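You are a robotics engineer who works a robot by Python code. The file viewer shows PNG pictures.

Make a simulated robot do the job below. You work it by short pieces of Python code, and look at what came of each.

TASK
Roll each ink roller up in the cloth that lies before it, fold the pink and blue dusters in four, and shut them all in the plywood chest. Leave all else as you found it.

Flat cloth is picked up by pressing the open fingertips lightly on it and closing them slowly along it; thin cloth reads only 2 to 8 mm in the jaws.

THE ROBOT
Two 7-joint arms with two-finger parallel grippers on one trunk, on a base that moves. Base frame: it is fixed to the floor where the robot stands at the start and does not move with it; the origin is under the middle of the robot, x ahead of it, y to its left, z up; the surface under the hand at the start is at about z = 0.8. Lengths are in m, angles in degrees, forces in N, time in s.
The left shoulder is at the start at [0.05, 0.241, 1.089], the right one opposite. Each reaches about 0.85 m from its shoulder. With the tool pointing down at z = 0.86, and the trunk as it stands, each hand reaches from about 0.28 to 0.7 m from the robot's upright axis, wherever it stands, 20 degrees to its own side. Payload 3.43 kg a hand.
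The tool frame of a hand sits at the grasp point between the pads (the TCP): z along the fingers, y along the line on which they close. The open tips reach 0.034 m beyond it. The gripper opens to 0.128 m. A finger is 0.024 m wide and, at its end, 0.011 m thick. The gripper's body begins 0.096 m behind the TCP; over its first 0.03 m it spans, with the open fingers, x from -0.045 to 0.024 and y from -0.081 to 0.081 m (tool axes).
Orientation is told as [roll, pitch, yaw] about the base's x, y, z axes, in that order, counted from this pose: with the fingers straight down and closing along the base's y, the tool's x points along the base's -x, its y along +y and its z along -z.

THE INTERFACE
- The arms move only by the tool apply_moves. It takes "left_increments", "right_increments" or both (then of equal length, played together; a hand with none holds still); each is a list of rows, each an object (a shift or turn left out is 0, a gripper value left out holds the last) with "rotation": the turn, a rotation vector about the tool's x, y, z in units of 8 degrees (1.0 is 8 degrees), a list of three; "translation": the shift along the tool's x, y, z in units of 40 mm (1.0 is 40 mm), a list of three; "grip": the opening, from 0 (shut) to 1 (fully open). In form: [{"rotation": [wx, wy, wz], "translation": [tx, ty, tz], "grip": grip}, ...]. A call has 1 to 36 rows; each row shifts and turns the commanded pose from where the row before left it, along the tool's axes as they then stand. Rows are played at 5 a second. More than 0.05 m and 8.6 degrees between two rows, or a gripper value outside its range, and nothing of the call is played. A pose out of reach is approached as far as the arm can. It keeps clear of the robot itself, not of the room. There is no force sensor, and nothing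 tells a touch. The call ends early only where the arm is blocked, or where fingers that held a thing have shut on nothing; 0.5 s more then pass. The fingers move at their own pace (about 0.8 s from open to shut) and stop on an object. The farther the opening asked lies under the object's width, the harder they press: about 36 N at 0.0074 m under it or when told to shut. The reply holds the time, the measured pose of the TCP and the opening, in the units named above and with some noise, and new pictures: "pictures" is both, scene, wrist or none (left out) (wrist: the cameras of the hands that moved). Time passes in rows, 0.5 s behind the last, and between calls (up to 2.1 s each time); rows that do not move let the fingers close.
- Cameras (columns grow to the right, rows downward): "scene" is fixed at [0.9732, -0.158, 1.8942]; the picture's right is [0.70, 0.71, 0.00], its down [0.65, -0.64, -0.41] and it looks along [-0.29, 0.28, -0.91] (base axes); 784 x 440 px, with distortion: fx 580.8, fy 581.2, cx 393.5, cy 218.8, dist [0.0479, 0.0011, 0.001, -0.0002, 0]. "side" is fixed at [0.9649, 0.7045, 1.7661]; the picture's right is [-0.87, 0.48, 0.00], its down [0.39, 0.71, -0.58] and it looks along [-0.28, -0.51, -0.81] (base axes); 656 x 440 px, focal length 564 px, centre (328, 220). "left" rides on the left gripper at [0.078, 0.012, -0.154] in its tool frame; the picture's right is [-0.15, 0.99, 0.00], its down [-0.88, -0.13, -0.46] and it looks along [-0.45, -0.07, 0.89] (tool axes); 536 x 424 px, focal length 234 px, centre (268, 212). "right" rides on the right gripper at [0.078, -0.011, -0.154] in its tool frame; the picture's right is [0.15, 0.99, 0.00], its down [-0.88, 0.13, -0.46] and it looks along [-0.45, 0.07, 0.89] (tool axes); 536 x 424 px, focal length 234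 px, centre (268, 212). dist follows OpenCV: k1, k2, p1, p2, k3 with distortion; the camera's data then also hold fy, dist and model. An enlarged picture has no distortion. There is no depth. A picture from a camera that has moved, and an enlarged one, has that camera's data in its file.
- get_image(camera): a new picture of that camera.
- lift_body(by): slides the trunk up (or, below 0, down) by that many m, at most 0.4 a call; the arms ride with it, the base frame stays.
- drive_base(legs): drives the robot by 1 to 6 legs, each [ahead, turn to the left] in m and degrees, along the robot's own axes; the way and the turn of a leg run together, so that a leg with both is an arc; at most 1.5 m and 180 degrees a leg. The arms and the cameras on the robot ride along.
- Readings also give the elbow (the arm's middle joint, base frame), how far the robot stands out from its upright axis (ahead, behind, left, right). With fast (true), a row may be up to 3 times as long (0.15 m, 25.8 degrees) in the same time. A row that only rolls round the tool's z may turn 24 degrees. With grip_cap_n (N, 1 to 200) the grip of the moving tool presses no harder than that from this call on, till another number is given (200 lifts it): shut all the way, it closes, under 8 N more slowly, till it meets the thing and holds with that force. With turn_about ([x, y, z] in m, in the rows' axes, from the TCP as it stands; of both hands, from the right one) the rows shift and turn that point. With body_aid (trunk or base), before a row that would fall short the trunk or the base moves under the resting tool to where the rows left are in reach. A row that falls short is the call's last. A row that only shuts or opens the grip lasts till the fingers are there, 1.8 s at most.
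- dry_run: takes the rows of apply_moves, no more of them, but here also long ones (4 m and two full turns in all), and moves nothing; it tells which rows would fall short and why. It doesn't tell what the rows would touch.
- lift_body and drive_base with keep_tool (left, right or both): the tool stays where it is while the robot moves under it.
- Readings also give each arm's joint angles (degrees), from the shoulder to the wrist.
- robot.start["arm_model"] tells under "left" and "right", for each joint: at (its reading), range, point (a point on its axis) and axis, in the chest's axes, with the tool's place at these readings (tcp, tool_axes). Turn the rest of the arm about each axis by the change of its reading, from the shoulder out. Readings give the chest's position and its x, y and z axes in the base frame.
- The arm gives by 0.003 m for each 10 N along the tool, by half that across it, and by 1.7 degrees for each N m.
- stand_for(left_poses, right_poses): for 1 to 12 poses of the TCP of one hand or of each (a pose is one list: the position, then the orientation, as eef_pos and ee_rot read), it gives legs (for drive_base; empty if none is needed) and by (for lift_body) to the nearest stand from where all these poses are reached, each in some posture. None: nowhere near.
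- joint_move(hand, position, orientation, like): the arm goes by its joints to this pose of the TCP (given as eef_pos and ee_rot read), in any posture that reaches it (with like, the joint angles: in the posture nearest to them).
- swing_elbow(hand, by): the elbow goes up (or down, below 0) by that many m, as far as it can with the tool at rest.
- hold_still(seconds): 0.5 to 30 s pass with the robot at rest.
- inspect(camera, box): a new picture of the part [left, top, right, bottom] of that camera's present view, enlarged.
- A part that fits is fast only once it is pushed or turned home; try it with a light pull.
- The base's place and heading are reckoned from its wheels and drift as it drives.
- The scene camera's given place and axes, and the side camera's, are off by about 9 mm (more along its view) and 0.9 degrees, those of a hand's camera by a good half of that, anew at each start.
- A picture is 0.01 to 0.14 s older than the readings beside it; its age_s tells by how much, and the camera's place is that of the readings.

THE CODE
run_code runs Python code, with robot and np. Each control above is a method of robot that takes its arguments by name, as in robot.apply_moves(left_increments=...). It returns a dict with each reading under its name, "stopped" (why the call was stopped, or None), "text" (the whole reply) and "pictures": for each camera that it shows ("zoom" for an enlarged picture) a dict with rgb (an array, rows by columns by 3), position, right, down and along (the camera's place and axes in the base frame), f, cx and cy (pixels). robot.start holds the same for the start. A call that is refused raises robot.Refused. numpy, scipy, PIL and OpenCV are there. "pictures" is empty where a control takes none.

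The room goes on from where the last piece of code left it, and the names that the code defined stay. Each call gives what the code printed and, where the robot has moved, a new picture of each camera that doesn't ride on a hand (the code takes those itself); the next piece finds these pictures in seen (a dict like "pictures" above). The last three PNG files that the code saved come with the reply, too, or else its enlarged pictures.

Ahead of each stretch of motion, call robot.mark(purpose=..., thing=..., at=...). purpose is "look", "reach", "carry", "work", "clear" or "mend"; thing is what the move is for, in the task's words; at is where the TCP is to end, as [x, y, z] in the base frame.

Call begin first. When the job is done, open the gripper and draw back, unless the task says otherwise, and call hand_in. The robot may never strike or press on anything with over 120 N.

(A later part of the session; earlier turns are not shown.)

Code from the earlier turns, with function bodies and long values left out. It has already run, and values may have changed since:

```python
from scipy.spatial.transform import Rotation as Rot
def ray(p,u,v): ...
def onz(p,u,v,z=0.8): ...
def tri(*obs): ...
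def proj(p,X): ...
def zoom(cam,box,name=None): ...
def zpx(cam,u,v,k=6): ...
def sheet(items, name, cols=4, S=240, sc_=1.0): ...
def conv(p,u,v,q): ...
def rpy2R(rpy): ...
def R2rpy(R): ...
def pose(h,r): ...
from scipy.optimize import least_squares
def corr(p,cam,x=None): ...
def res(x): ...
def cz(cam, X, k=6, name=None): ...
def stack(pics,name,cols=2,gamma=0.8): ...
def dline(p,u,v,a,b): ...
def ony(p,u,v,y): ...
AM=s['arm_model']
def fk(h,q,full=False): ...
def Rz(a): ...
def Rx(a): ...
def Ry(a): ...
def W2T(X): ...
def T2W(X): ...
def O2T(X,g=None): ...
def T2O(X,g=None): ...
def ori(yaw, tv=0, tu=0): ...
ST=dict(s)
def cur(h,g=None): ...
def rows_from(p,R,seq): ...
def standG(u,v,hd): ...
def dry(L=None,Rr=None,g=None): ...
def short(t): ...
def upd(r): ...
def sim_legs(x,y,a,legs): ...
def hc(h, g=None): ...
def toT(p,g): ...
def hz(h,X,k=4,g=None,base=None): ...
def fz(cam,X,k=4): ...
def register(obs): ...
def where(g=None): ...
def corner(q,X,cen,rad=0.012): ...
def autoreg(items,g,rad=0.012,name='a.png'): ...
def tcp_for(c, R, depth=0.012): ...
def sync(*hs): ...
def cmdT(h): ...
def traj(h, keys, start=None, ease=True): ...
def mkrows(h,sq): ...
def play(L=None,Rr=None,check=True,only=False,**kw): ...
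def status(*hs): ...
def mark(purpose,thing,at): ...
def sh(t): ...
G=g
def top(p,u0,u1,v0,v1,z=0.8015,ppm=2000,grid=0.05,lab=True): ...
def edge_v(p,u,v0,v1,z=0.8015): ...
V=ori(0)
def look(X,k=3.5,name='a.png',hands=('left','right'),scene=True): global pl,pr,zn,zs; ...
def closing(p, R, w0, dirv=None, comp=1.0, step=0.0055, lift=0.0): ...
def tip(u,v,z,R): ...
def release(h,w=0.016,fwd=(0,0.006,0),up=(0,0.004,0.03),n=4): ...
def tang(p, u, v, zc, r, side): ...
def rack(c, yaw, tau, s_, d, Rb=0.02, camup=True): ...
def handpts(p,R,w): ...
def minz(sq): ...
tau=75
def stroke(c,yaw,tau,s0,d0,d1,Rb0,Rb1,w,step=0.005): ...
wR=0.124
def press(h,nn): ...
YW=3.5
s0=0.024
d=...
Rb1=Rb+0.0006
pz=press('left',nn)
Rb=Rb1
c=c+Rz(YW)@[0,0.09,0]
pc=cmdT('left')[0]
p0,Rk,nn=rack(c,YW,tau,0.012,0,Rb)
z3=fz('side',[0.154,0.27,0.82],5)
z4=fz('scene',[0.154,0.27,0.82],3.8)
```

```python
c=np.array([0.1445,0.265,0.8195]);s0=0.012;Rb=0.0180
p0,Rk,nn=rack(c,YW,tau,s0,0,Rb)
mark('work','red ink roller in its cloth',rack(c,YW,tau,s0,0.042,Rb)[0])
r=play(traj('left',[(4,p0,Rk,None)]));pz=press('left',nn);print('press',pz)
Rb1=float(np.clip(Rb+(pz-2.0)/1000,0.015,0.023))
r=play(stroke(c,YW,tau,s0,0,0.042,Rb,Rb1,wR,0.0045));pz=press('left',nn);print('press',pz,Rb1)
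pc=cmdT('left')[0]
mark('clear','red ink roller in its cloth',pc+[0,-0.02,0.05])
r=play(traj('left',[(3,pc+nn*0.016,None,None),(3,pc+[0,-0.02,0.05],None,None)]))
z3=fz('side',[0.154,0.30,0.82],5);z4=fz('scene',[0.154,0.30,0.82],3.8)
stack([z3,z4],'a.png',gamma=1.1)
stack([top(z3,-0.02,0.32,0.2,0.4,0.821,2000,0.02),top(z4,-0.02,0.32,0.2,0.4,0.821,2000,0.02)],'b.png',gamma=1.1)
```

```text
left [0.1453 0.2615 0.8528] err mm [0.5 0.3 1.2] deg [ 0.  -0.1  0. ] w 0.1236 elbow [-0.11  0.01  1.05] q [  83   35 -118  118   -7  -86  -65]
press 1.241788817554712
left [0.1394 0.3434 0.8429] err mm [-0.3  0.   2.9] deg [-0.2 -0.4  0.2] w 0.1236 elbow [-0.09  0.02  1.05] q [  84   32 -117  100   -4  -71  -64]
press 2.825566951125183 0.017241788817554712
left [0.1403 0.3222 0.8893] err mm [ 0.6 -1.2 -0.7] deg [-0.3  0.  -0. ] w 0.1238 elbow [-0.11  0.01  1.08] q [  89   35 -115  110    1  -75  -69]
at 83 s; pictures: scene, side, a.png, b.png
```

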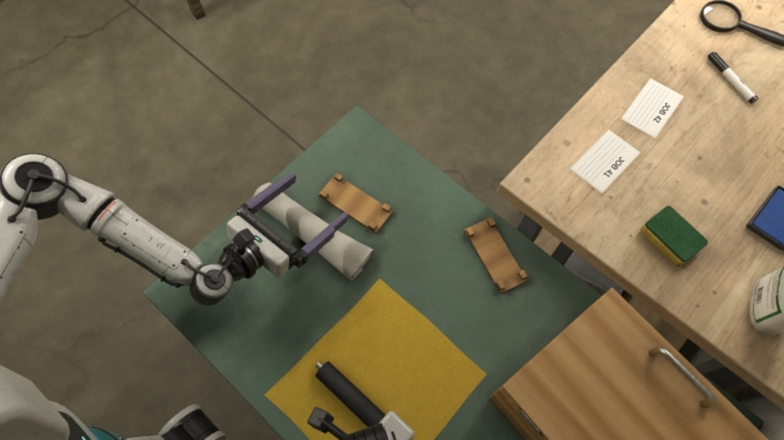

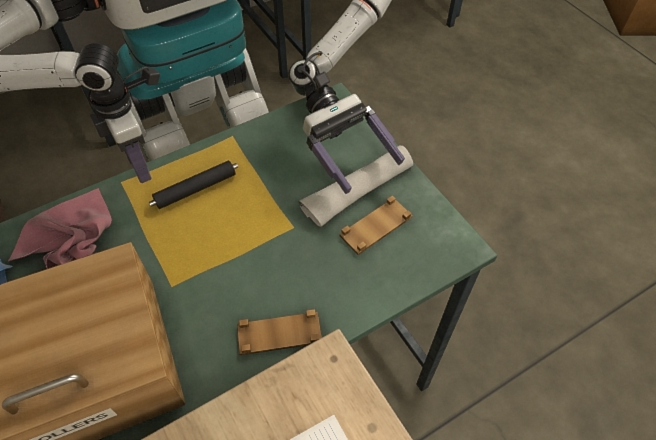

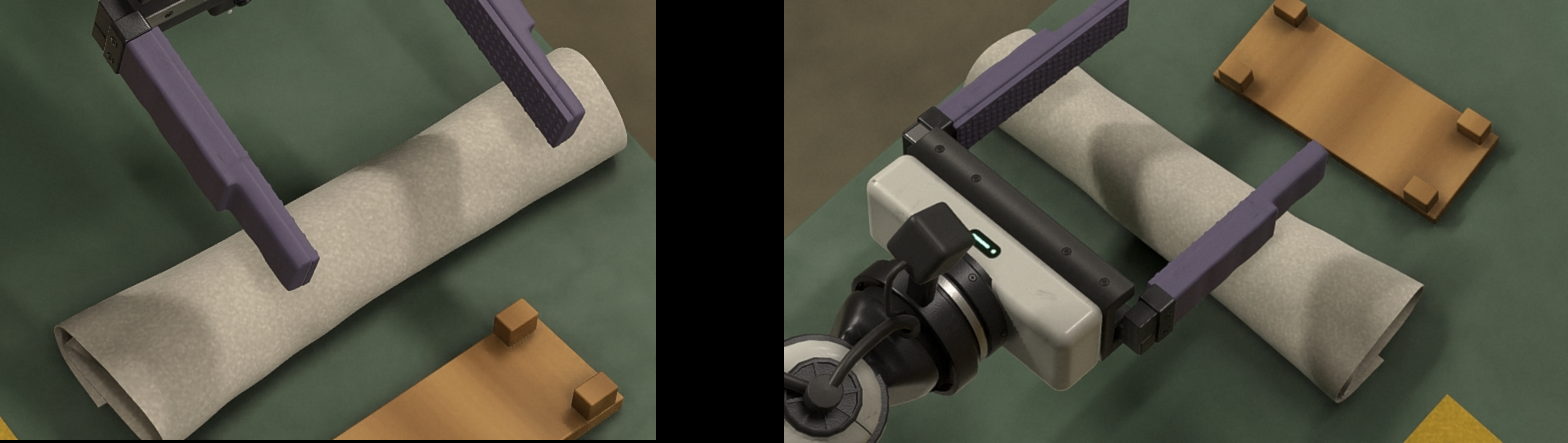

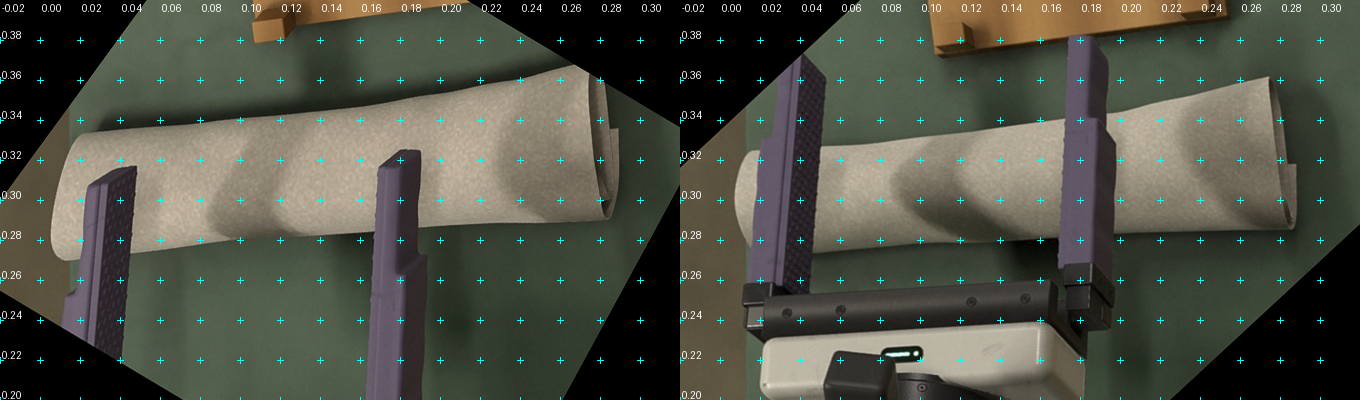

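```python
w0=0.047
a=np.array([0.355,0.0335+0.010+w0/2,0.8328]);b=np.array([0.551,0.0328+0.010+w0/2,0.8328])
L=traj('left',[(11,[0.24,0.20,0.925],ori(-50,20),0.08),(10,a+[-0.004,0.006,0.05],V,w0),(4,a+[0,0,0.007],None,None),(3,a,None,None)])
Rr=traj('right',[(17,None,None,None),(4,b+[0,0.006,0.05],V,None),(4,b+[0,0,0.007],None,w0),(3,b,None,None)])
print(minz(L))
mark('reach','yellow cloth',a)
r=play(L,Rr)
look([0.453,0.08,0.82],scene=False)
```

```text
[0.869 0.868 0.867 0.867 0.868 0.869 0.871 0.873 0.875 0.877 0.879 0.879 0.879 0.877 0.875 0.873 0.869 0.865 0.86  0.855 0.849 0.839 0.826 0.813 0.806 0.802
 0.8   0.799]
left [0.3559 0.0673 0.8353] err mm [0.9 0.3 2.5] deg [ 0.1 -0.1 -0.2] w 0.0468 elbow [0.06 0.06 1.06] q [ 84   4 -87  96  85 -93   2]
right [0.5515 0.0668 0.8352] err mm [0.5 0.5 2.4] deg [ 0.  -0.1  0.1] w 0.0468 elbow [ 0.8  -0.09  1.09] q [ 92  62 -96 124 -91  86 -29]
at 89 s; pictures: scene, side, a.png
```

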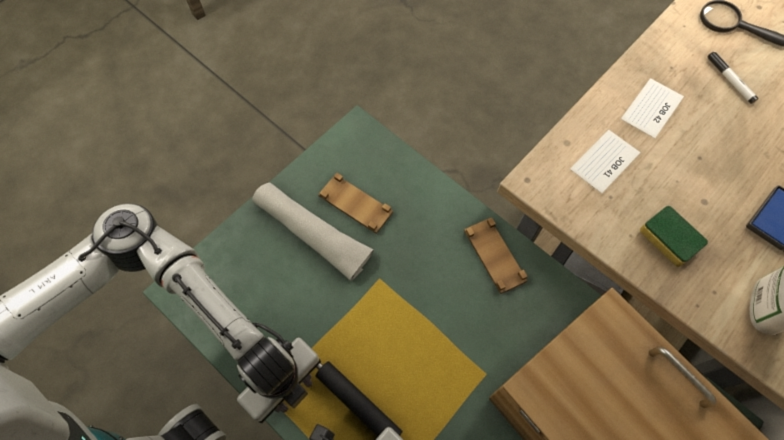

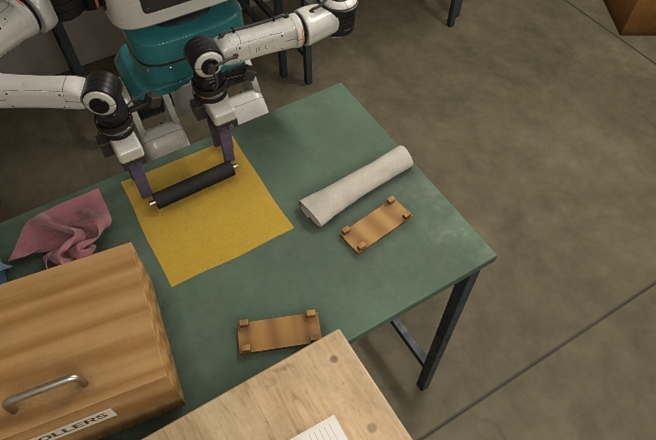

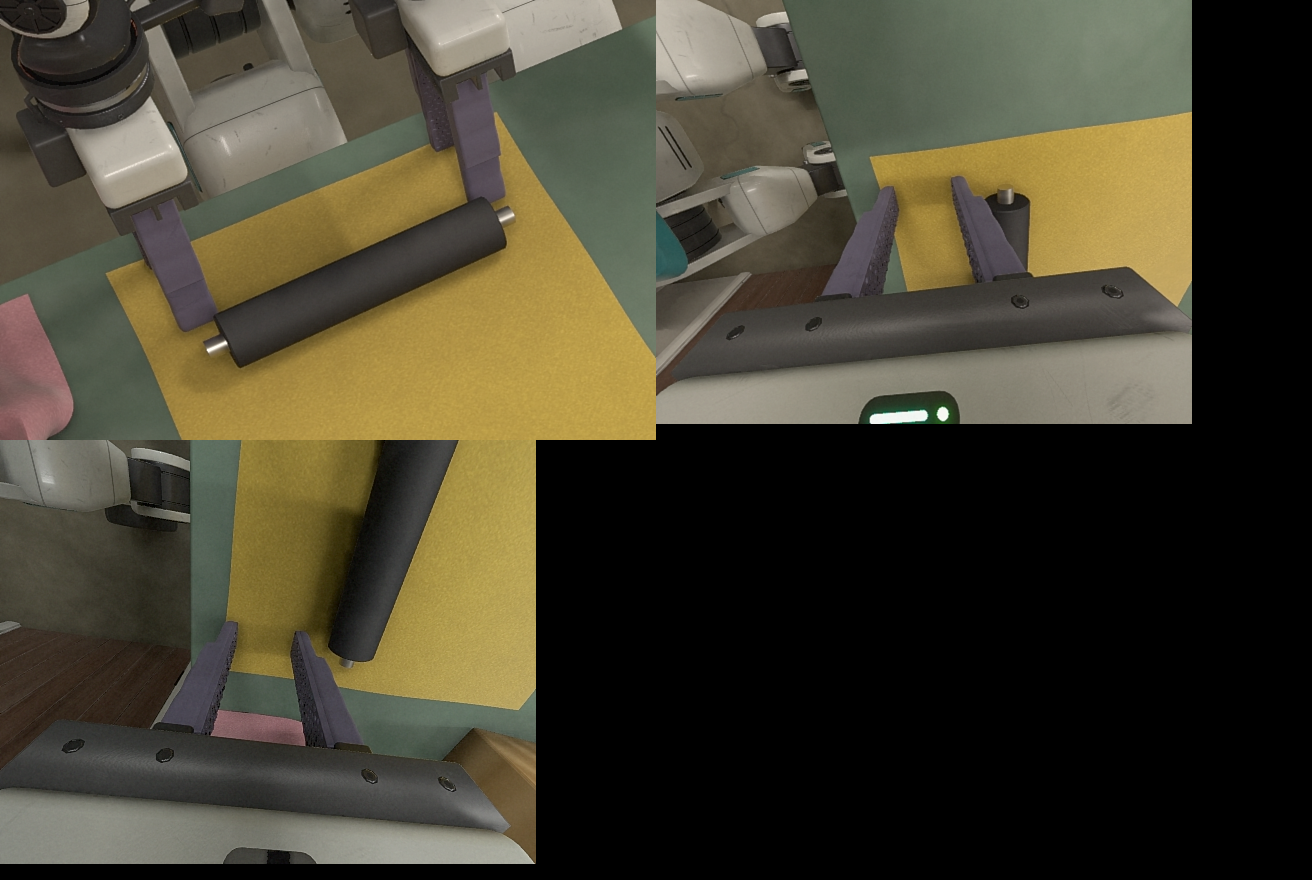

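```python
def pinch(p,R,w0,dirv=(0,0,0),comp=0.5,step=0.004):
    n=max(int(round((w0-0.012)/step)),1);ws=list(np.linspace(w0,0.012,n+1)[1:])+[0,0,0]
    dn=[w0-w for w in ws[:n]]+[w0-0.006,w0-0.002,w0-0.002];d=np.array(dirv,float)
    return [(np.array(p)+d*comp*x/2+[0,0,0.0012*max(0,(x/w0-0.45)/0.55)],R,w) for w,x in zip(ws,dn)]
mark('work','yellow cloth',a+[0,0.014,0.025])
r=play(pinch(a,V,w0,[0,1,0],0.55),pinch(b,V,w0,[0,1,0],0.55))
a1_,b1_=cmdT('left')[0],cmdT('right')[0]
r=play(traj('left',[(4,a1_+[0,0.005,0.024],None,None)]),traj('right',[(4,b1_+[0,0.005,0.024],None,None)]))
look([0.453,0.10,0.82],scene=False)
```

```text
left [0.3558 0.079  0.8353] err mm [ 0.8 -0.4  1.4] deg [-0.1 -0.3  0. ] w 0.0019 elbow [0.06 0.06 1.06] q [ 84   4 -87  94  85 -92   0]
right [0.5518 0.0788 0.8353] err mm [0.8 0.1 1.4] deg [ 0.   0.  -0.2] w 0.0024 elbow [ 0.8  -0.09  1.09] q [ 93  61 -97 121 -91  86 -30]
left [0.3554 0.0851 0.8577] err mm [ 0.4  0.7 -0.2] deg [ 0.  -0.3  0.1] w 0.0019 elbow [0.06 0.06 1.07] q [ 86   4 -85  93  87 -95  -1]
right [0.5513 0.0842 0.8582] err mm [0.3 0.5 0.3] deg [ 0.   0.  -0.2] w 0.0022 elbow [ 0.8  -0.09  1.1 ] q [ 95  61 -95 120 -88  88 -30]
at 93 s; pictures: scene, side, a.png
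```

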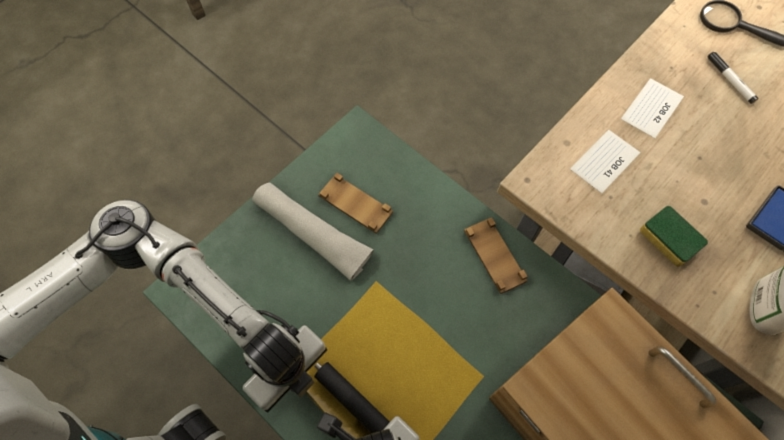

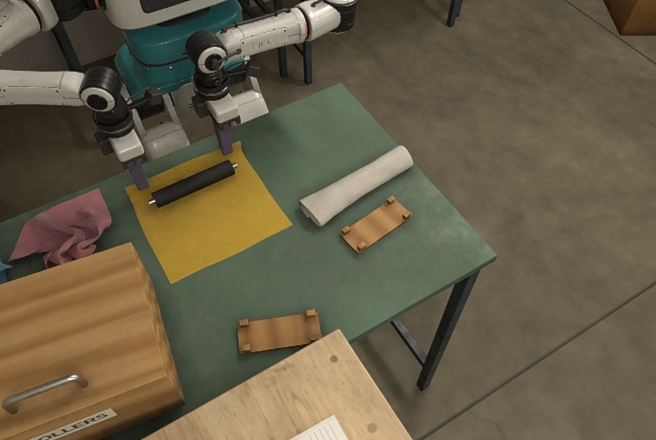

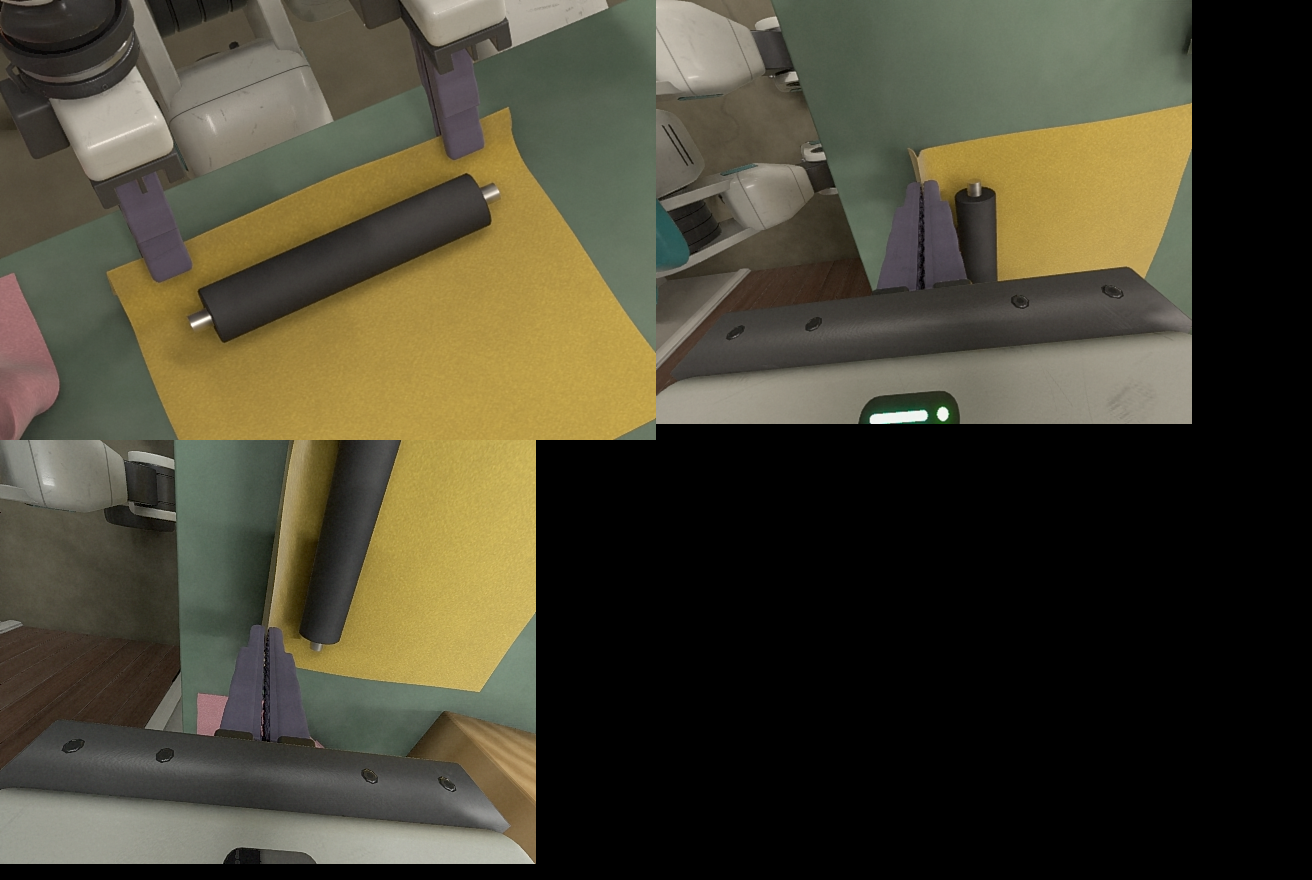

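```python
print(onz(zs,497,191,0.819),onz(zs,191,322,0.819))
Ra,Rb_=ori(0,-6),ori(0,-12)
def flap(h,u,vc): return traj(h,[(4,tip(u,vc-0.021,0.848,Ra),Ra,None),(6,tip(u,vc+0.016,0.848,Rb_),Rb_,None),(5,tip(u,vc+0.042,0.844,Rb_),Rb_,None),(5,tip(u,vc+0.062,0.837,Rb_),Rb_,None)])
L,Rr=flap('left',0.355,0.131),flap('right',0.551,0.131)
mark('work','yellow cloth',L[-1][0])
r=play(L,Rr)
look([0.453,0.16,0.82])
```

```text
[0.3517 0.131  0.819 ] [0.5543 0.1302 0.819 ]
left [0.3555 0.2003 0.8696] err mm [ 0.5  0.3 -0.7] deg [ 0.1 -0.1  0. ] w 0.0019 elbow [0.13 0.05 1.08] q [  88  -10  -82   43   92 -101  -36]
right [0.5515 0.2011 0.8703] err mm [0.5 1.  0. ] deg [-0.1  0.3  0.1] w 0.0022 elbow [ 0.72 -0.    1.1 ] q [ 94  39 -94  76 -79  99 -52]
at 97 s; pictures: scene, side, a.png
```

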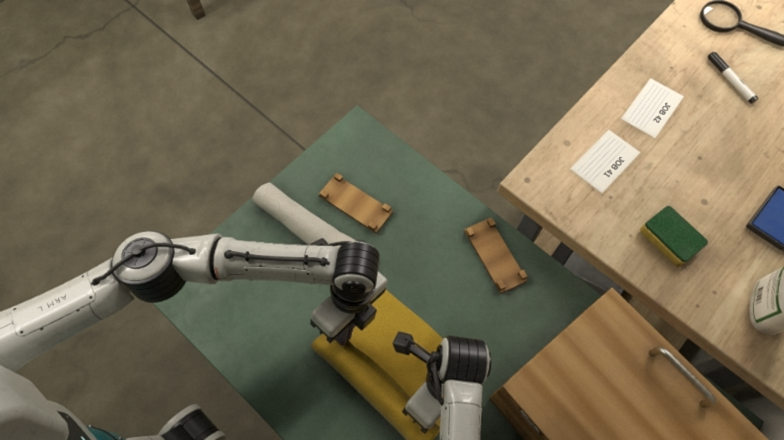

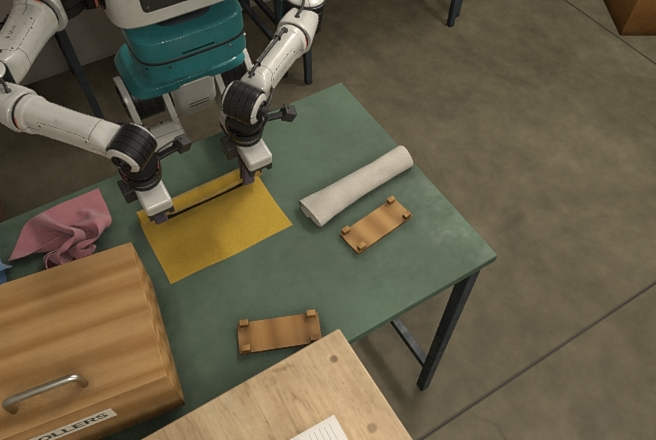

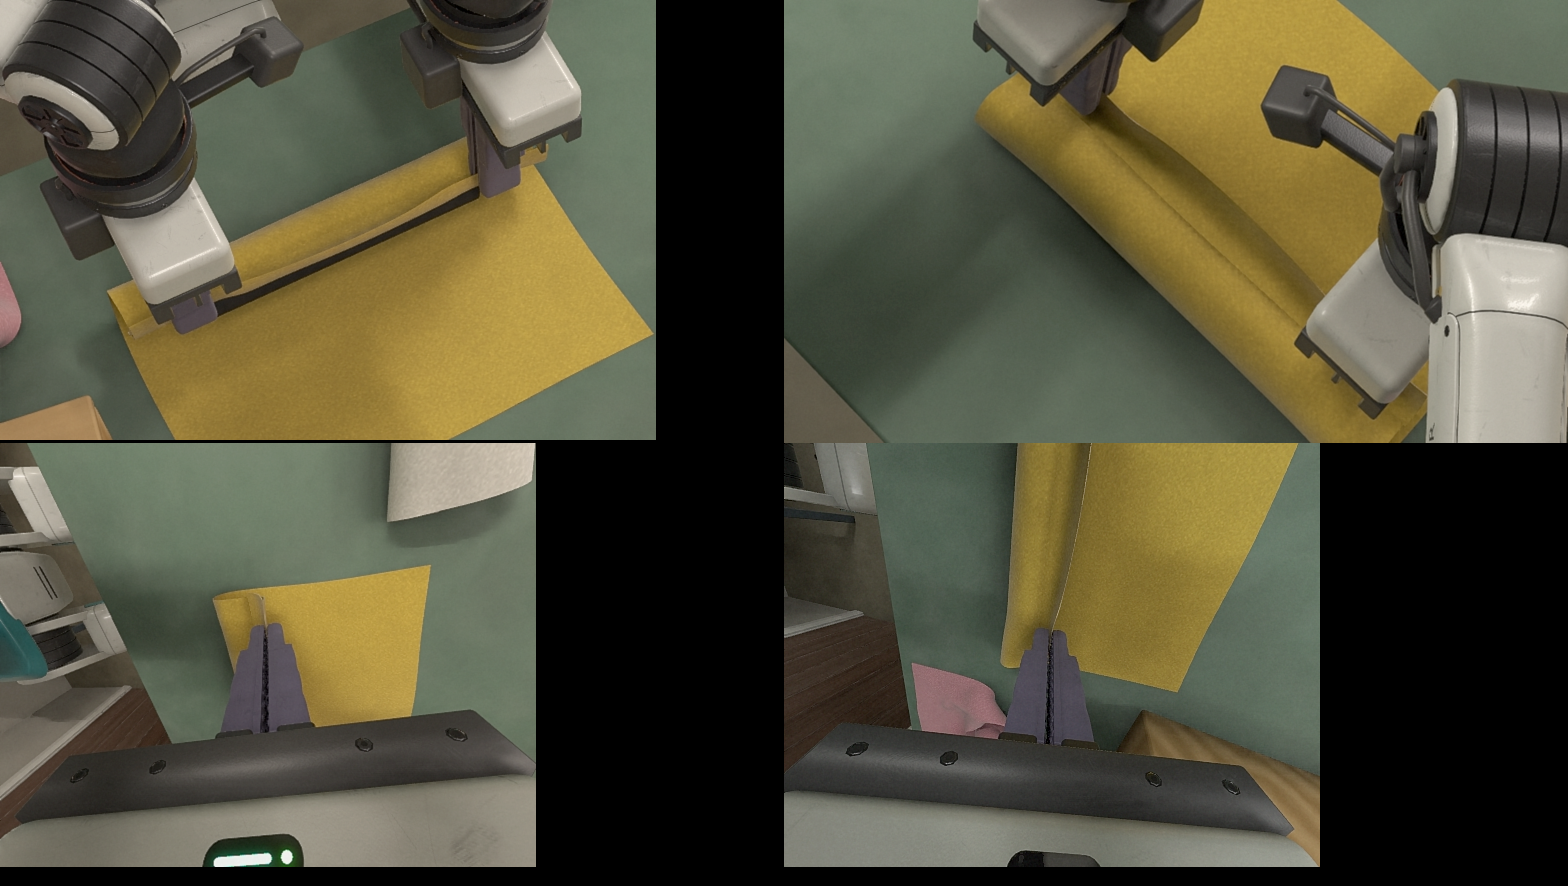

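```python
L,Rr=release('left'),release('right')
c=np.array([0.453,0.167,0.8195]);YW=0;s0=0.024
p0,Rk,nn=rack(c,YW,tau,s0,0,0.0167)
L+=traj('left',[(10,[0.20,0.14,0.92],ori(0),0.05)],start=L[-1])
Rr+=traj('right',[(9,[0.52,0.215,0.93],ori(-50,10),0.07),(13,p0+nn*0.04,Rk,wR),(2,p0+nn*0.02,None,None)],start=Rr[-1])
print(minz(Rr))
mark('clear','yellow cloth',L[6][0]);r=play(L[:7],Rr[:7])
mark('reach','black ink roller in its cloth',p0);r=play(L[7:],Rr[7:])
z3=fz('side',[0.453,0.18,0.82],4.5);z4=fz('scene',[0.453,0.18,0.82],3.4)
stack([z3,z4],'a.png',gamma=0.9)
stack([top(z3,0.28,0.62,0.1,0.35,0.819,2000,0.02),top(z4,0.28,0.62,0.1,0.35,0.819,2000,0.02)],'b.png',gamma=0.9)
```

```text
[0.833 0.833 0.833 0.839 0.848 0.858 0.863 0.865 0.868 0.873 0.878 0.883 0.888 0.89  0.891 0.89  0.888 0.886 0.884 0.882 0.881 0.881 0.881 0.881 0.881 0.88
 0.879 0.876 0.872 0.861 0.852]
left [0.3558 0.2108 0.8994] err mm [ 0.8  0.8 -0.9] deg [-0.1  0.1  0.1] w 0.0158 elbow [0.15 0.05 1.1 ] q [  91  -13  -81   34   93 -104  -40]
right [0.5509 0.2112 0.9004] err mm [-0.1  1.1  0.1] deg [-0.   0.3  0.1] w 0.0163 elbow [0.71 0.   1.12] q [ 96  37 -92  72 -78 102 -54]
DRY 24 right hand would fall short: row 18, 19, 20, 21, 23 (row 18: joint 5 at its end (1 is at the shoulder); short by 0.007 m and 4.0 degrees; another posture of the arm reaches the last pose; with body_aid the robot looks for a place from which the rows are in reach)
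at 99 s; pictures: scene, side, a.png, b.png
```

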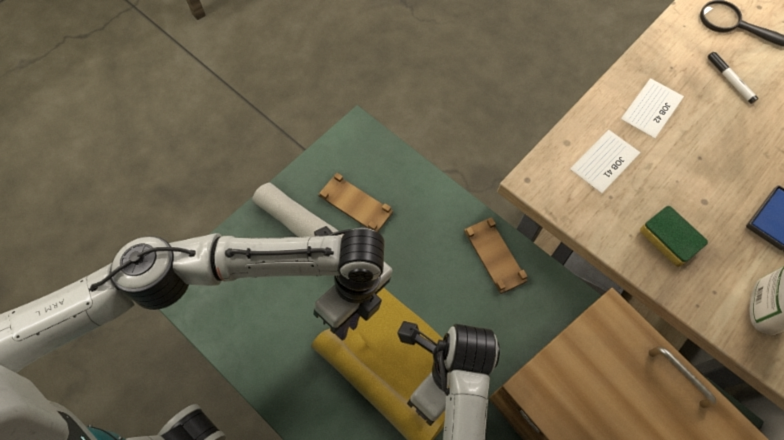

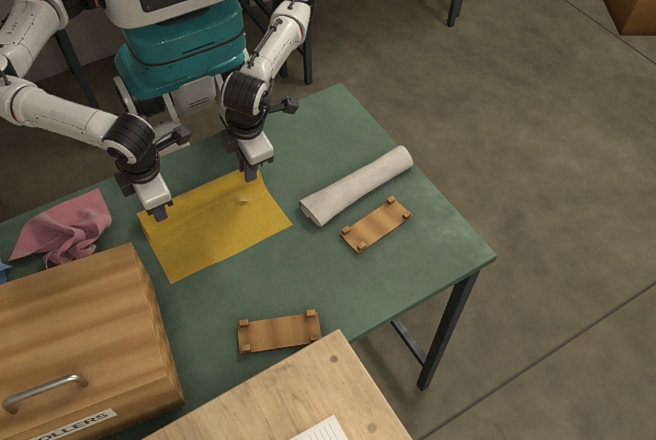

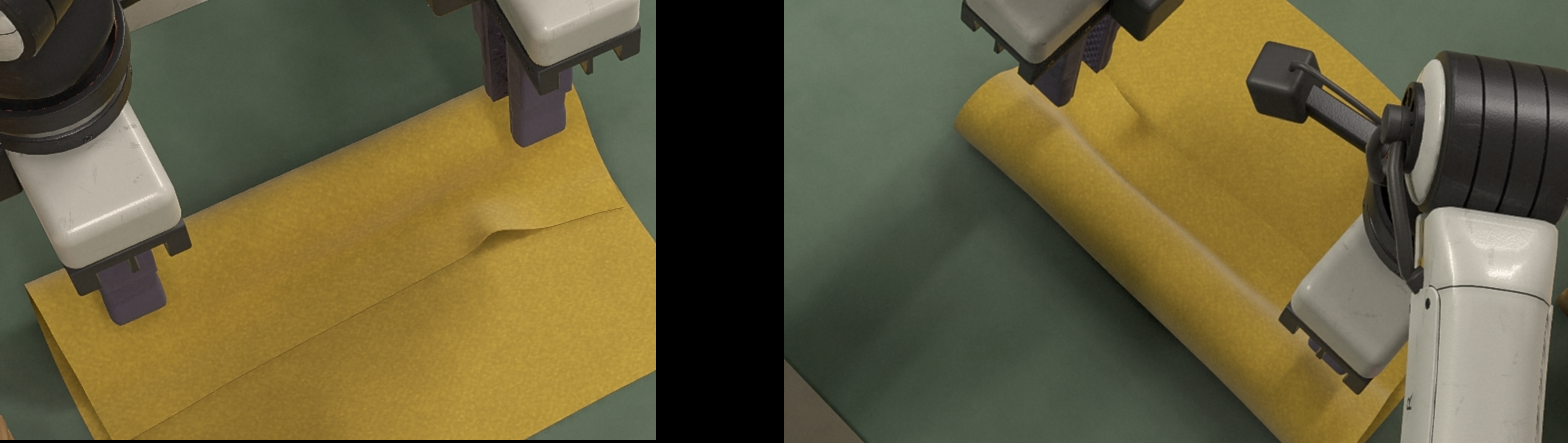

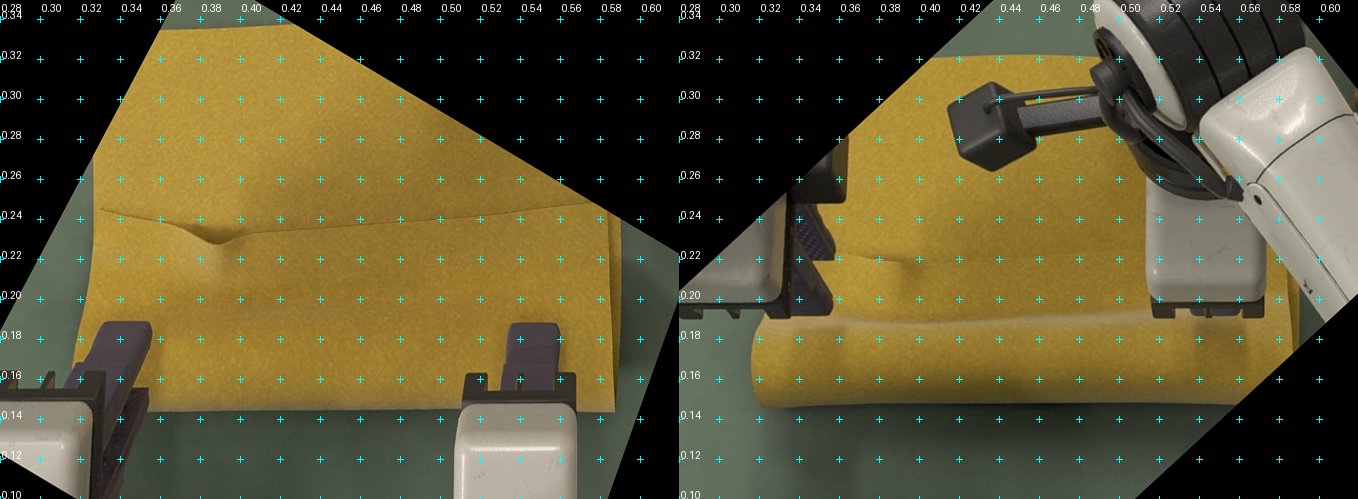

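```python
print('rear',[tang(z3,*w,0.819,0.0195,1) for w in[(220,203),(330,152),(440,102)]])
print('edge',[onz(z3,*w,0.8035) for w in[(623,208),(540,229),(400,293),(270,362),(135,438)]])
c=np.array([0.453,0.169,0.8195]);YW=0;s0=-0.014
def drysq(L=None,Rr=None):
    sq={h:list(q) for h,q in(('left',L),('right',Rr)) if q};n=max(len(q) for q in sq.values())
    for q in sq.values(): q+=[q[-1]]*(n-len(q))
    return sh(robot.dry_run(**{h+'_increments':mkrows(h,q) for h,q in sq.items()})['text'])
for tau_ in(75,70):
    p0,Rk,nn=rack(c,YW,tau_,s0,0,0.0167)
    tail=[(p0,Rk,wR)]+[(*rack(c,YW,tau_,s0,d)[:2],wR) for d in(-0.02,-0.04,-0.01,0.02,0.05)]
    for n2 in(13,18):
        Rr=traj('right',[(9,[0.52,0.215,0.93],ori(-50,10),0.07),(n2,p0+nn*0.04,Rk,wR),(2,p0+nn*0.02,None,None)])+tail
        L=traj('left',[(10,[0.20,0.14,0.92],ori(0),0.05)])
        print(tau_,n2,'R',drysq(L,Rr))
    L=traj('left',[(9,[0.40,0.215,0.93],ori(-50,10),0.07),(13,p0+nn*0.04,Rk,wR),(2,p0+nn*0.02,None,None)])+tail
    Rr=traj('right',[(8,[0.70,0.10,0.94],ori(0),0.05)])
    print(tau_,'L',drysq(L,Rr))
```

```text
rear [(np.float64(0.492), np.float64(0.1711)), (np.float64(0.435), np.float64(0.1694)), (np.float64(0.3765), np.float64(0.1682))]
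edge [array([0.3258, 0.2347, 0.8035]), array([0.3655, 0.2256, 0.8035]), array([0.4384, 0.2257, 0.8035]), array([0.5058, 0.2306, 0.8035]), array([0.5741, 0.2378, 0.8035])]
75 13 R right hand would fall short: row 18, 19, 20, 21, 22, 23, 24, 25, 26, 27, 28, 29, 30 (row 18: joint 5 at its end (1 is at the shoulder); short by 0.006 m and 4.0 degrees)
75 18 R right hand would fall short: row 21, 22, 23, 24, 25, 26, 27, 28, 29, 30, 31, 32, 33, 34, 35 (row 21: joint 5 at its end (1 is at the shoulder); short by 0.004 m and 3.0 degrees)
75 L left hand would fall short: row 25, 26, 27, 28, 30 (row 25: the arm would meet the robot's body; short by 0.01 m and 0.0 degrees; the last pose is in reach with the trunk moved by -0.05 m)
70 13 R right hand would fall short: row 20, 21, 22, 23, 24, 25, 26, 27, 28, 29, 30 (row 20: joint 3, 5 at its end (1 is at the shoulder); short by 0.008 m and 4.0 degrees)
70 18 R right hand would fall short: row 23, 24, 25, 26, 27, 28, 29, 30, 31, 32, 33, 34, 35 (row 23: joint 3, 5 at its end (1 is at the shoulder); short by 0.004 m and 2.0 degrees)
70 L left hand would fall short: row 26, 27, 28, 30 (row 26: the arm would meet the robot's body; short by 0.028 m and 0.0 degrees; the last pose is in reach with the trunk moved by -0.05 m)
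at 99 s; pictures: scene, side
```

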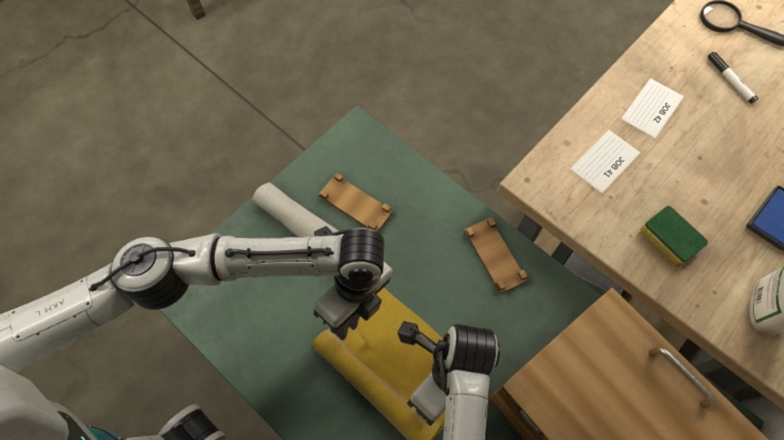

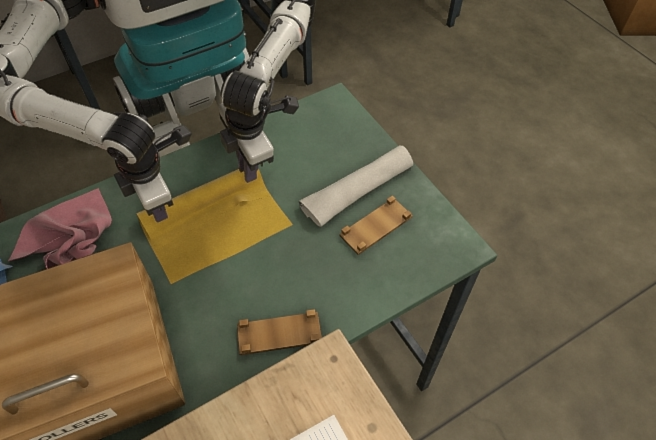

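```python
def chestT():
    A=Rz(G['a'])@np.array(ST['chest axes']).T;return O2T(ST['chest position']),A
def fkT(h,q,ch=None):
    o,A=ch or chestT();T,R,pp,ax=fk(h,q,True);return o+A@T,A@R,o+pp@A.T
def ik(h,p,R,q0,ch=None,wreg=0.0005):
    ch=ch or chestT();lo,hi=np.array(AM[h]['range']).T;q0=np.clip(np.array(q0,float),lo+1,hi-1)
    def f(q):
        T,A,_=fkT(h,q,ch);return np.r_[(T-p)*100,Rot.from_matrix(A@R.T).as_rotvec()*20,(q-q0)*wreg]
    so=least_squares(f,q0,bounds=(lo,hi));return so.x,float(np.linalg.norm(so.fun[:6]))
print(fkT('right',ST['right_joint angles'])[0],cur('right')[0])
tau=75;p0,Rk,nn=rack(c,YW,tau,s0,0,0.0167);pa_=p0+[0,0,0.085]
qe,e=ik('right',pa_,Rk,[84,34,-118,128,-5,-100,-65]);print(qe.round(),e)
qs=np.array(ST['right_joint angles'])
for t in np.linspace(0,1,11):
    T,A,pp=fkT('right',qs+(qe-qs)*t);print(round(t,1),T,handpts(T,A,0.016)[:,2].min().round(3),pp[3].round(2))
```

```text
[0.5511 0.2111 0.9005] [0.5509 0.2112 0.9004]
[  92.   43. -117.  139.   -2.  -93.  -70.] 2.4700437047414746e-05
0.0 [0.5511 0.2111 0.9005] 0.863 [0.71 0.   1.12]
0.1 [0.4671 0.2241 0.8847] 0.848 [0.71 0.   1.11]
0.2 [0.3862 0.2251 0.8901] 0.853 [0.71 0.   1.11]
0.3 [0.3194 0.2204 0.9123] 0.877 [ 0.72 -0.    1.11]
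0.4 [0.274 0.217 0.943] 0.913 [ 0.72 -0.    1.1 ]
0.5 [0.2533 0.2192 0.9722] 0.948 [ 0.72 -0.    1.1 ]
0.6 [0.2572 0.2267 0.9906] 0.956 [ 0.73 -0.01  1.1 ]
0.7 [0.2832 0.2348 0.9925] 0.954 [ 0.73 -0.01  1.1 ]
0.8 [0.3275 0.2357 0.9779] 0.94 [ 0.73 -0.01  1.09]
0.9 [0.3858 0.222  0.9531] 0.923 [ 0.73 -0.01  1.09]
1.0 [0.453  0.19   0.9286] 0.908 [ 0.74 -0.01  1.09]
at 99 s; pictures: none, as the robot has not moved
```

```python
L=traj('left',[(11,[0.09,0.14,0.93],ori(0),0.05)])
Rr=traj('right',[(7,[0.55,0.21,0.945],None,wR)])
mark('reach','black ink roller in its cloth',p0)
r=play(L,Rr)
def jmove(h,p,R,like):
    r=upd(robot.joint_move(hand=h,position=[float(x) for x in T2O(p)],orientation=[float(x) for x in R2rpy(Rz(-G['a'])@R)],like=[float(x) for x in like]))
    sync(h);status(h);return r
try:
    r=jmove('right',pa_,Rk,qe);print(r['text'])
except robot.Refused as e: print('refused',e)
```

```text
left [0.0906 0.1403 0.9296] err mm [ 0.6  0.3 -0.4] deg [-0.2 -0.2  0.1] w 0.0499 elbow [-0.15 -0.02  1.09] q [  91   46  -76  105   95 -104  -30]
right [0.5501 0.2107 0.9449] err mm [ 0.1  0.7 -0.1] deg [-0.1 -0.1  0. ] w 0.1238 elbow [0.7  0.   1.14] q [102  36 -93  70 -75 107 -54]
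right [0.4534 0.1906 0.9288] err mm [0. 0. 0.] deg [0. 0. 0.] w 0.1238 elbow [ 0.74 -0.02  1.09] q [  92   43 -117  139   -2  -93  -71]
clock: 106.4
left_eef_pos: [0.4448, -0.1344, 0.9295]
left_ee_rot: [0.1, 0.2, 4.8]
left_width: 0.0499
left_joint angles: [90.9, 46.0, -76.9, 105.8, 94.3, -103.2, -29.2]
left_elbow: [0.2151, -0.314, 1.096]
right_eef_pos: [0.8023, -0.055, 0.9288]
right_ee_rot: [0.0, 74.9, -85.2]
right_width: 0.1238
right_joint angles: [92.3, 43.1, -117.2, 139.0, -2.1, -92.6, -70.7]
right_elbow: [1.102, -0.238, 1.088]
trunk travel left (down, up): [-0.259, 0.142]
robot x, y, heading: [0.683, -0.5601, 94.2]
stands out: [0.53, 0.28, 0.52, 0.51]
chest position: [0.685, -0.5588, 1.0881]
chest axes: [[-0.0749, 0.9972, 0.0], [-0.9972, -0.0749, 0.0], [0.0, 0.0, 1.0]]
at 106 s; pictures: scene, side
```

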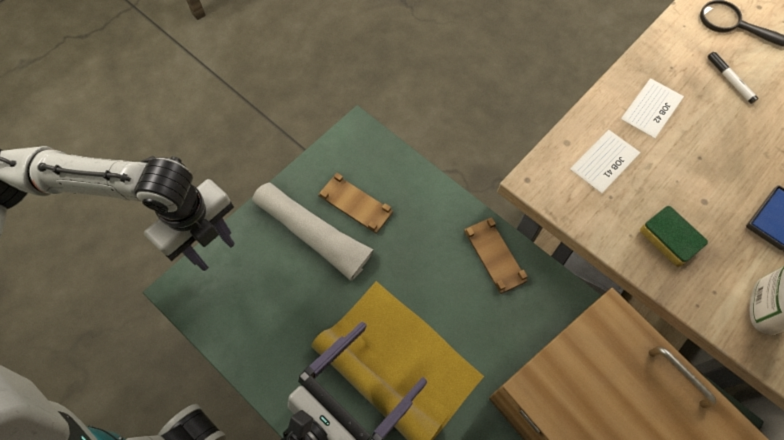

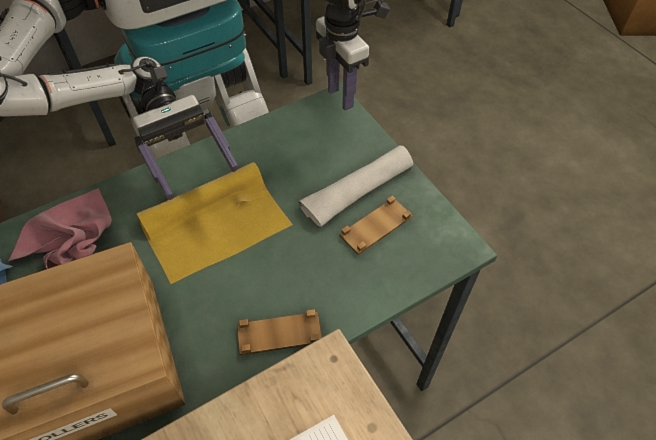

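```python
best=None
for s0_ in(-0.014,-0.022,-0.030,-0.038,-0.046):
    p0,Rk,nn=rack(c,YW,tau,s0_,0,0.0165)
    sq=traj('right',[(6,p0+nn*0.012,Rk,wR),(3,p0,None,None)])+stroke(c,YW,tau,s0_,0,-0.040,0.0165,0.0165,wR,0.005)+stroke(c,YW,tau,s0_,-0.04,s0_+0.066,0.0165,0.018,wR,0.01)
    t=drysq(None,sq);print(s0_,t)
    if 'every row' in t: best=s0_;break
if best is not None:
    s0=best;Rb=0.0165
    mark('reach','black ink roller in its cloth',p0)
    r=play(None,sq[:9]);pz=press('right',nn);print('press',pz)
    Rb1=float(np.clip(Rb+(pz-1.9)/1000,0.014,0.02))
    if pz<1.2:
        Rb=Rb1;r=play(None,traj('right',[(2,rack(c,YW,tau,s0,0,Rb)[0],None,None)]));pz=press('right',nn);print('press',pz)
    mark('work','black ink roller in its cloth',rack(c,YW,tau,s0,-0.04,Rb)[0])
    r=play(None,stroke(c,YW,tau,s0,0,-0.040,Rb,Rb1,wR,0.0045));Rb=Rb1;pz=press('right',nn);print('press',pz)
    z3=fz('side',[0.453,0.15,0.82],4.5);z4=fz('scene',[0.453,0.15,0.82],3.4)
    stack([z3,z4],'a.png',gamma=0.9)
```

```text
-0.014 every row is in reach
right [0.4525 0.1909 0.8458] err mm [-0.5  1.   2.4] deg [ 0.2 -0.2 -0.3] w 0.1236 elbow [ 0.72 -0.01  1.04] q [  82   38 -124  130  -15  -93  -64]
press 2.577613266245142
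right [0.453  0.1121 0.8551] err mm [-0.   0.7  0.7] deg [ 0.2 -0.2 -0.3] w 0.1238 elbow [ 0.73 -0.04  0.98] q [  67   42 -118  142  -27 -105  -75]
press 0.8428808837827327
at 111 s; pictures: scene, side, a.png
```

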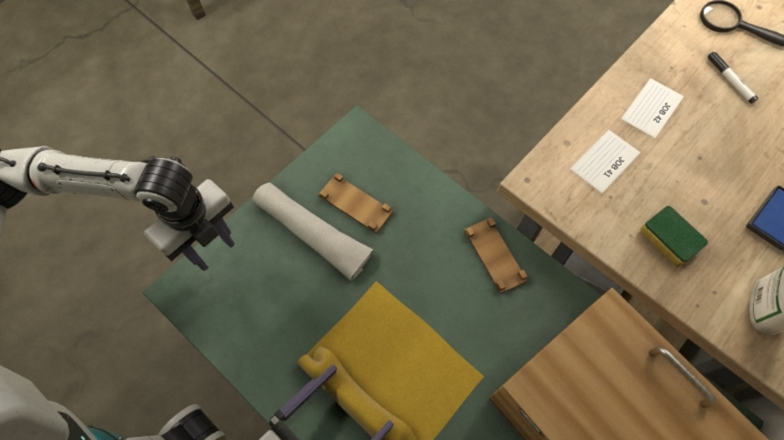

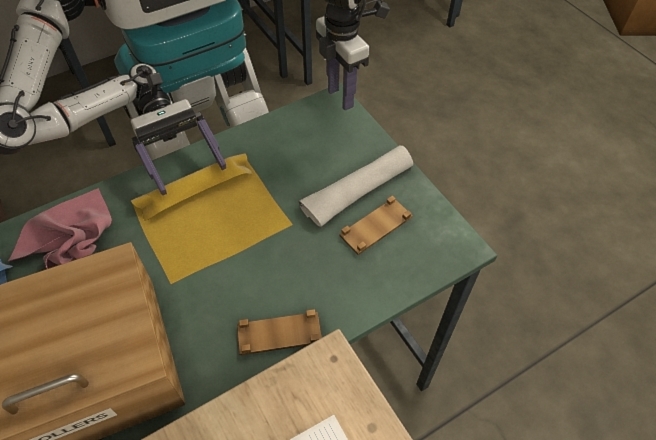

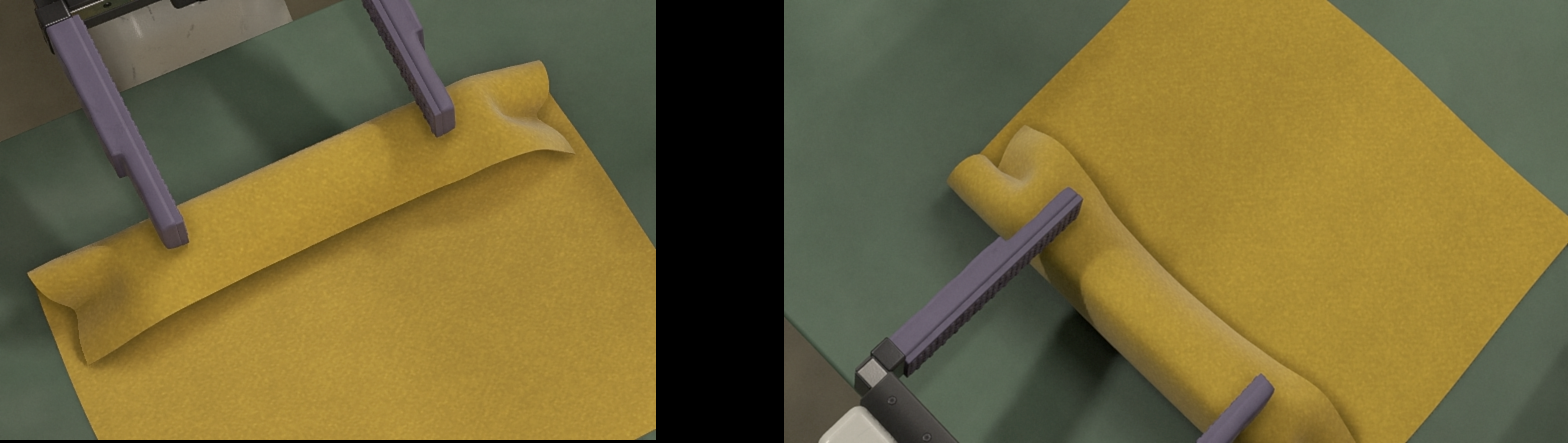

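```python
mark('work','black ink roller in its cloth',rack(c,YW,tau,s0,0.052,Rb)[0])
sq=stroke(c,YW,tau,s0,-0.040,-0.036,Rb,Rb-0.001,wR,0.002)+stroke(c,YW,tau,s0,-0.036,0.006,Rb-0.001,Rb-0.0005,wR,0.0035);Rb-=0.0005
r=play(None,sq);pz=press('right',nn);print('press',pz,Rb)
z3=fz('side',[0.453,0.19,0.82],4.5);z4=fz('scene',[0.453,0.19,0.82],3.4)
stack([z3,z4],'a.png',gamma=0.9)
```

```text
right [0.452  0.2024 0.8442] err mm [-1.   0.7  2.2] deg [ 0.1 -0.3 -0.3] w 0.1236 elbow [ 0.73 -0.03  1.  ] q [  71   43 -112  128  -18  -88  -73]
press 2.2716902217238357 0.01667761326624514
at 115 s; pictures: scene, side, a.png
```

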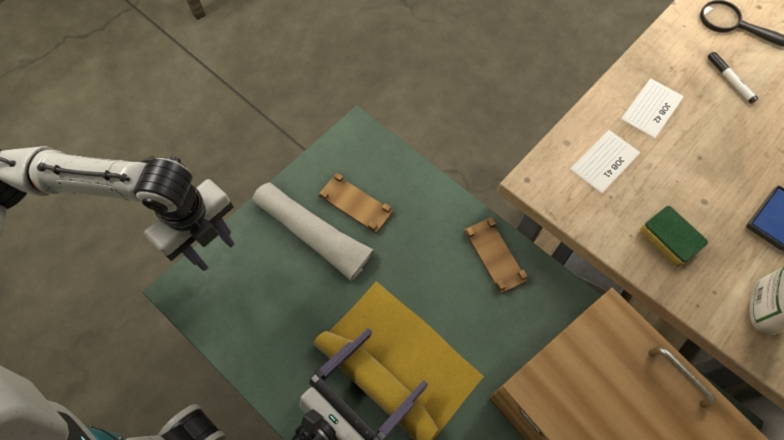

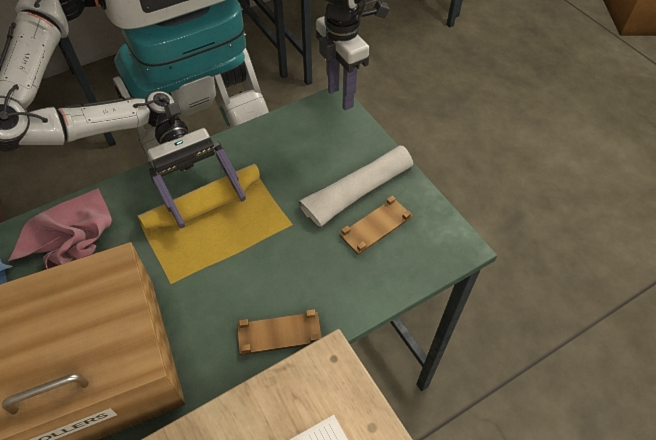

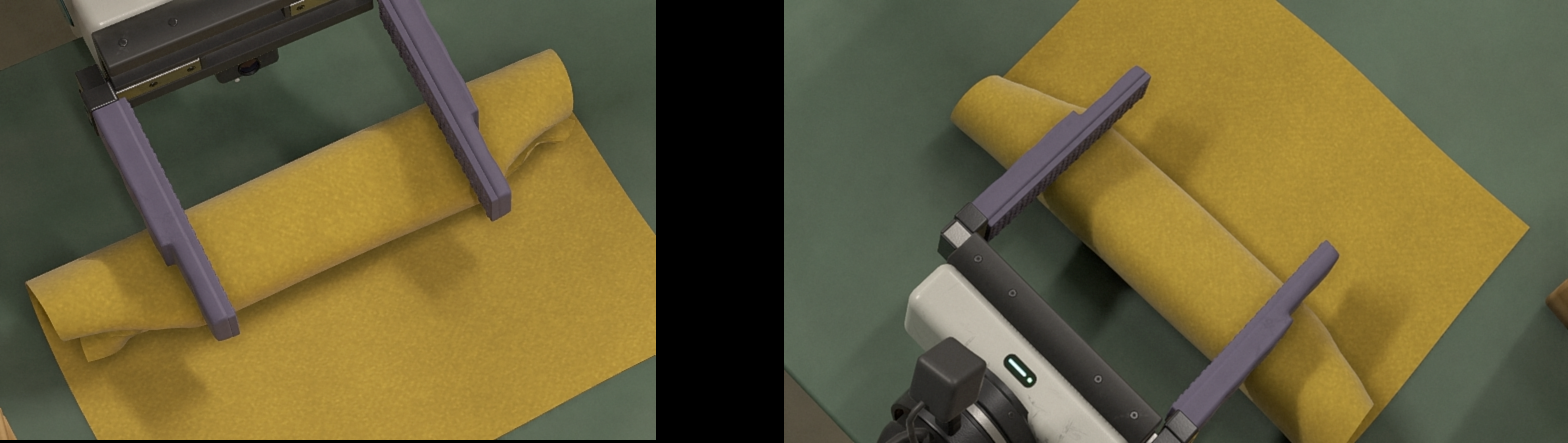

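```python
d=0.006
for d1 in(0.03,0.054):
    Rb1=float(np.clip(Rb+(pz-2.0)/1000+0.0004,0.015,0.023))
    r=play(None,stroke(c,YW,tau,s0,d,d1,Rb,Rb1,wR,0.005));pz=press('right',nn);print('press',pz,Rb1);d,Rb=d1,Rb1
c=c+[0,0.054,0];s0=0.025
pc=cmdT('right')[0];p0,Rk,nn=rack(c,YW,tau,s0,0,Rb)
mark('work','black ink roller in its cloth',p0)
r=play(None,traj('right',[(2,pc+nn*0.017,None,None),(5,p0+nn*0.017,None,None)]))
z3=fz('side',[0.453,0.25,0.82],4.5);z4=fz('scene',[0.453,0.25,0.82],3.4)
stack([z3,z4],'a.png',gamma=0.9)
stack([top(z3,0.28,0.62,0.15,0.36,0.821,2000,0.02),top(z4,0.28,0.62,0.15,0.36,0.821,2000,0.02)],'b.png',gamma=0.9);print(c)
```

```text
right [0.4526 0.2497 0.8387] err mm [-0.4  0.6  2.2] deg [-0.2 -0.1 -0.4] w 0.1236 elbow [ 0.73 -0.02  1.01] q [  74   41 -110  119  -14  -81  -72]
press 2.319090906600674 0.017349303487968978
right [0.4529 0.2968 0.8317] err mm [-0.1  0.4  0.8] deg [-0.3 -0.1 -0.4] w 0.1236 elbow [ 0.72 -0.01  1.01] q [  74   38 -108  109  -12  -73  -72]
press 0.8248275701612745 0.018068394394569653
right [0.4531 0.2109 0.8708] err mm [ 0.1 -0.1 -0.6] deg [-0.1  0.  -0.3] w 0.1238 elbow [ 0.74 -0.03  1.02] q [  76   43 -111  130  -13  -88  -74]
[0.453  0.223  0.8195]
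at 120 s; pictures: scene, side, a.png, b.png
```

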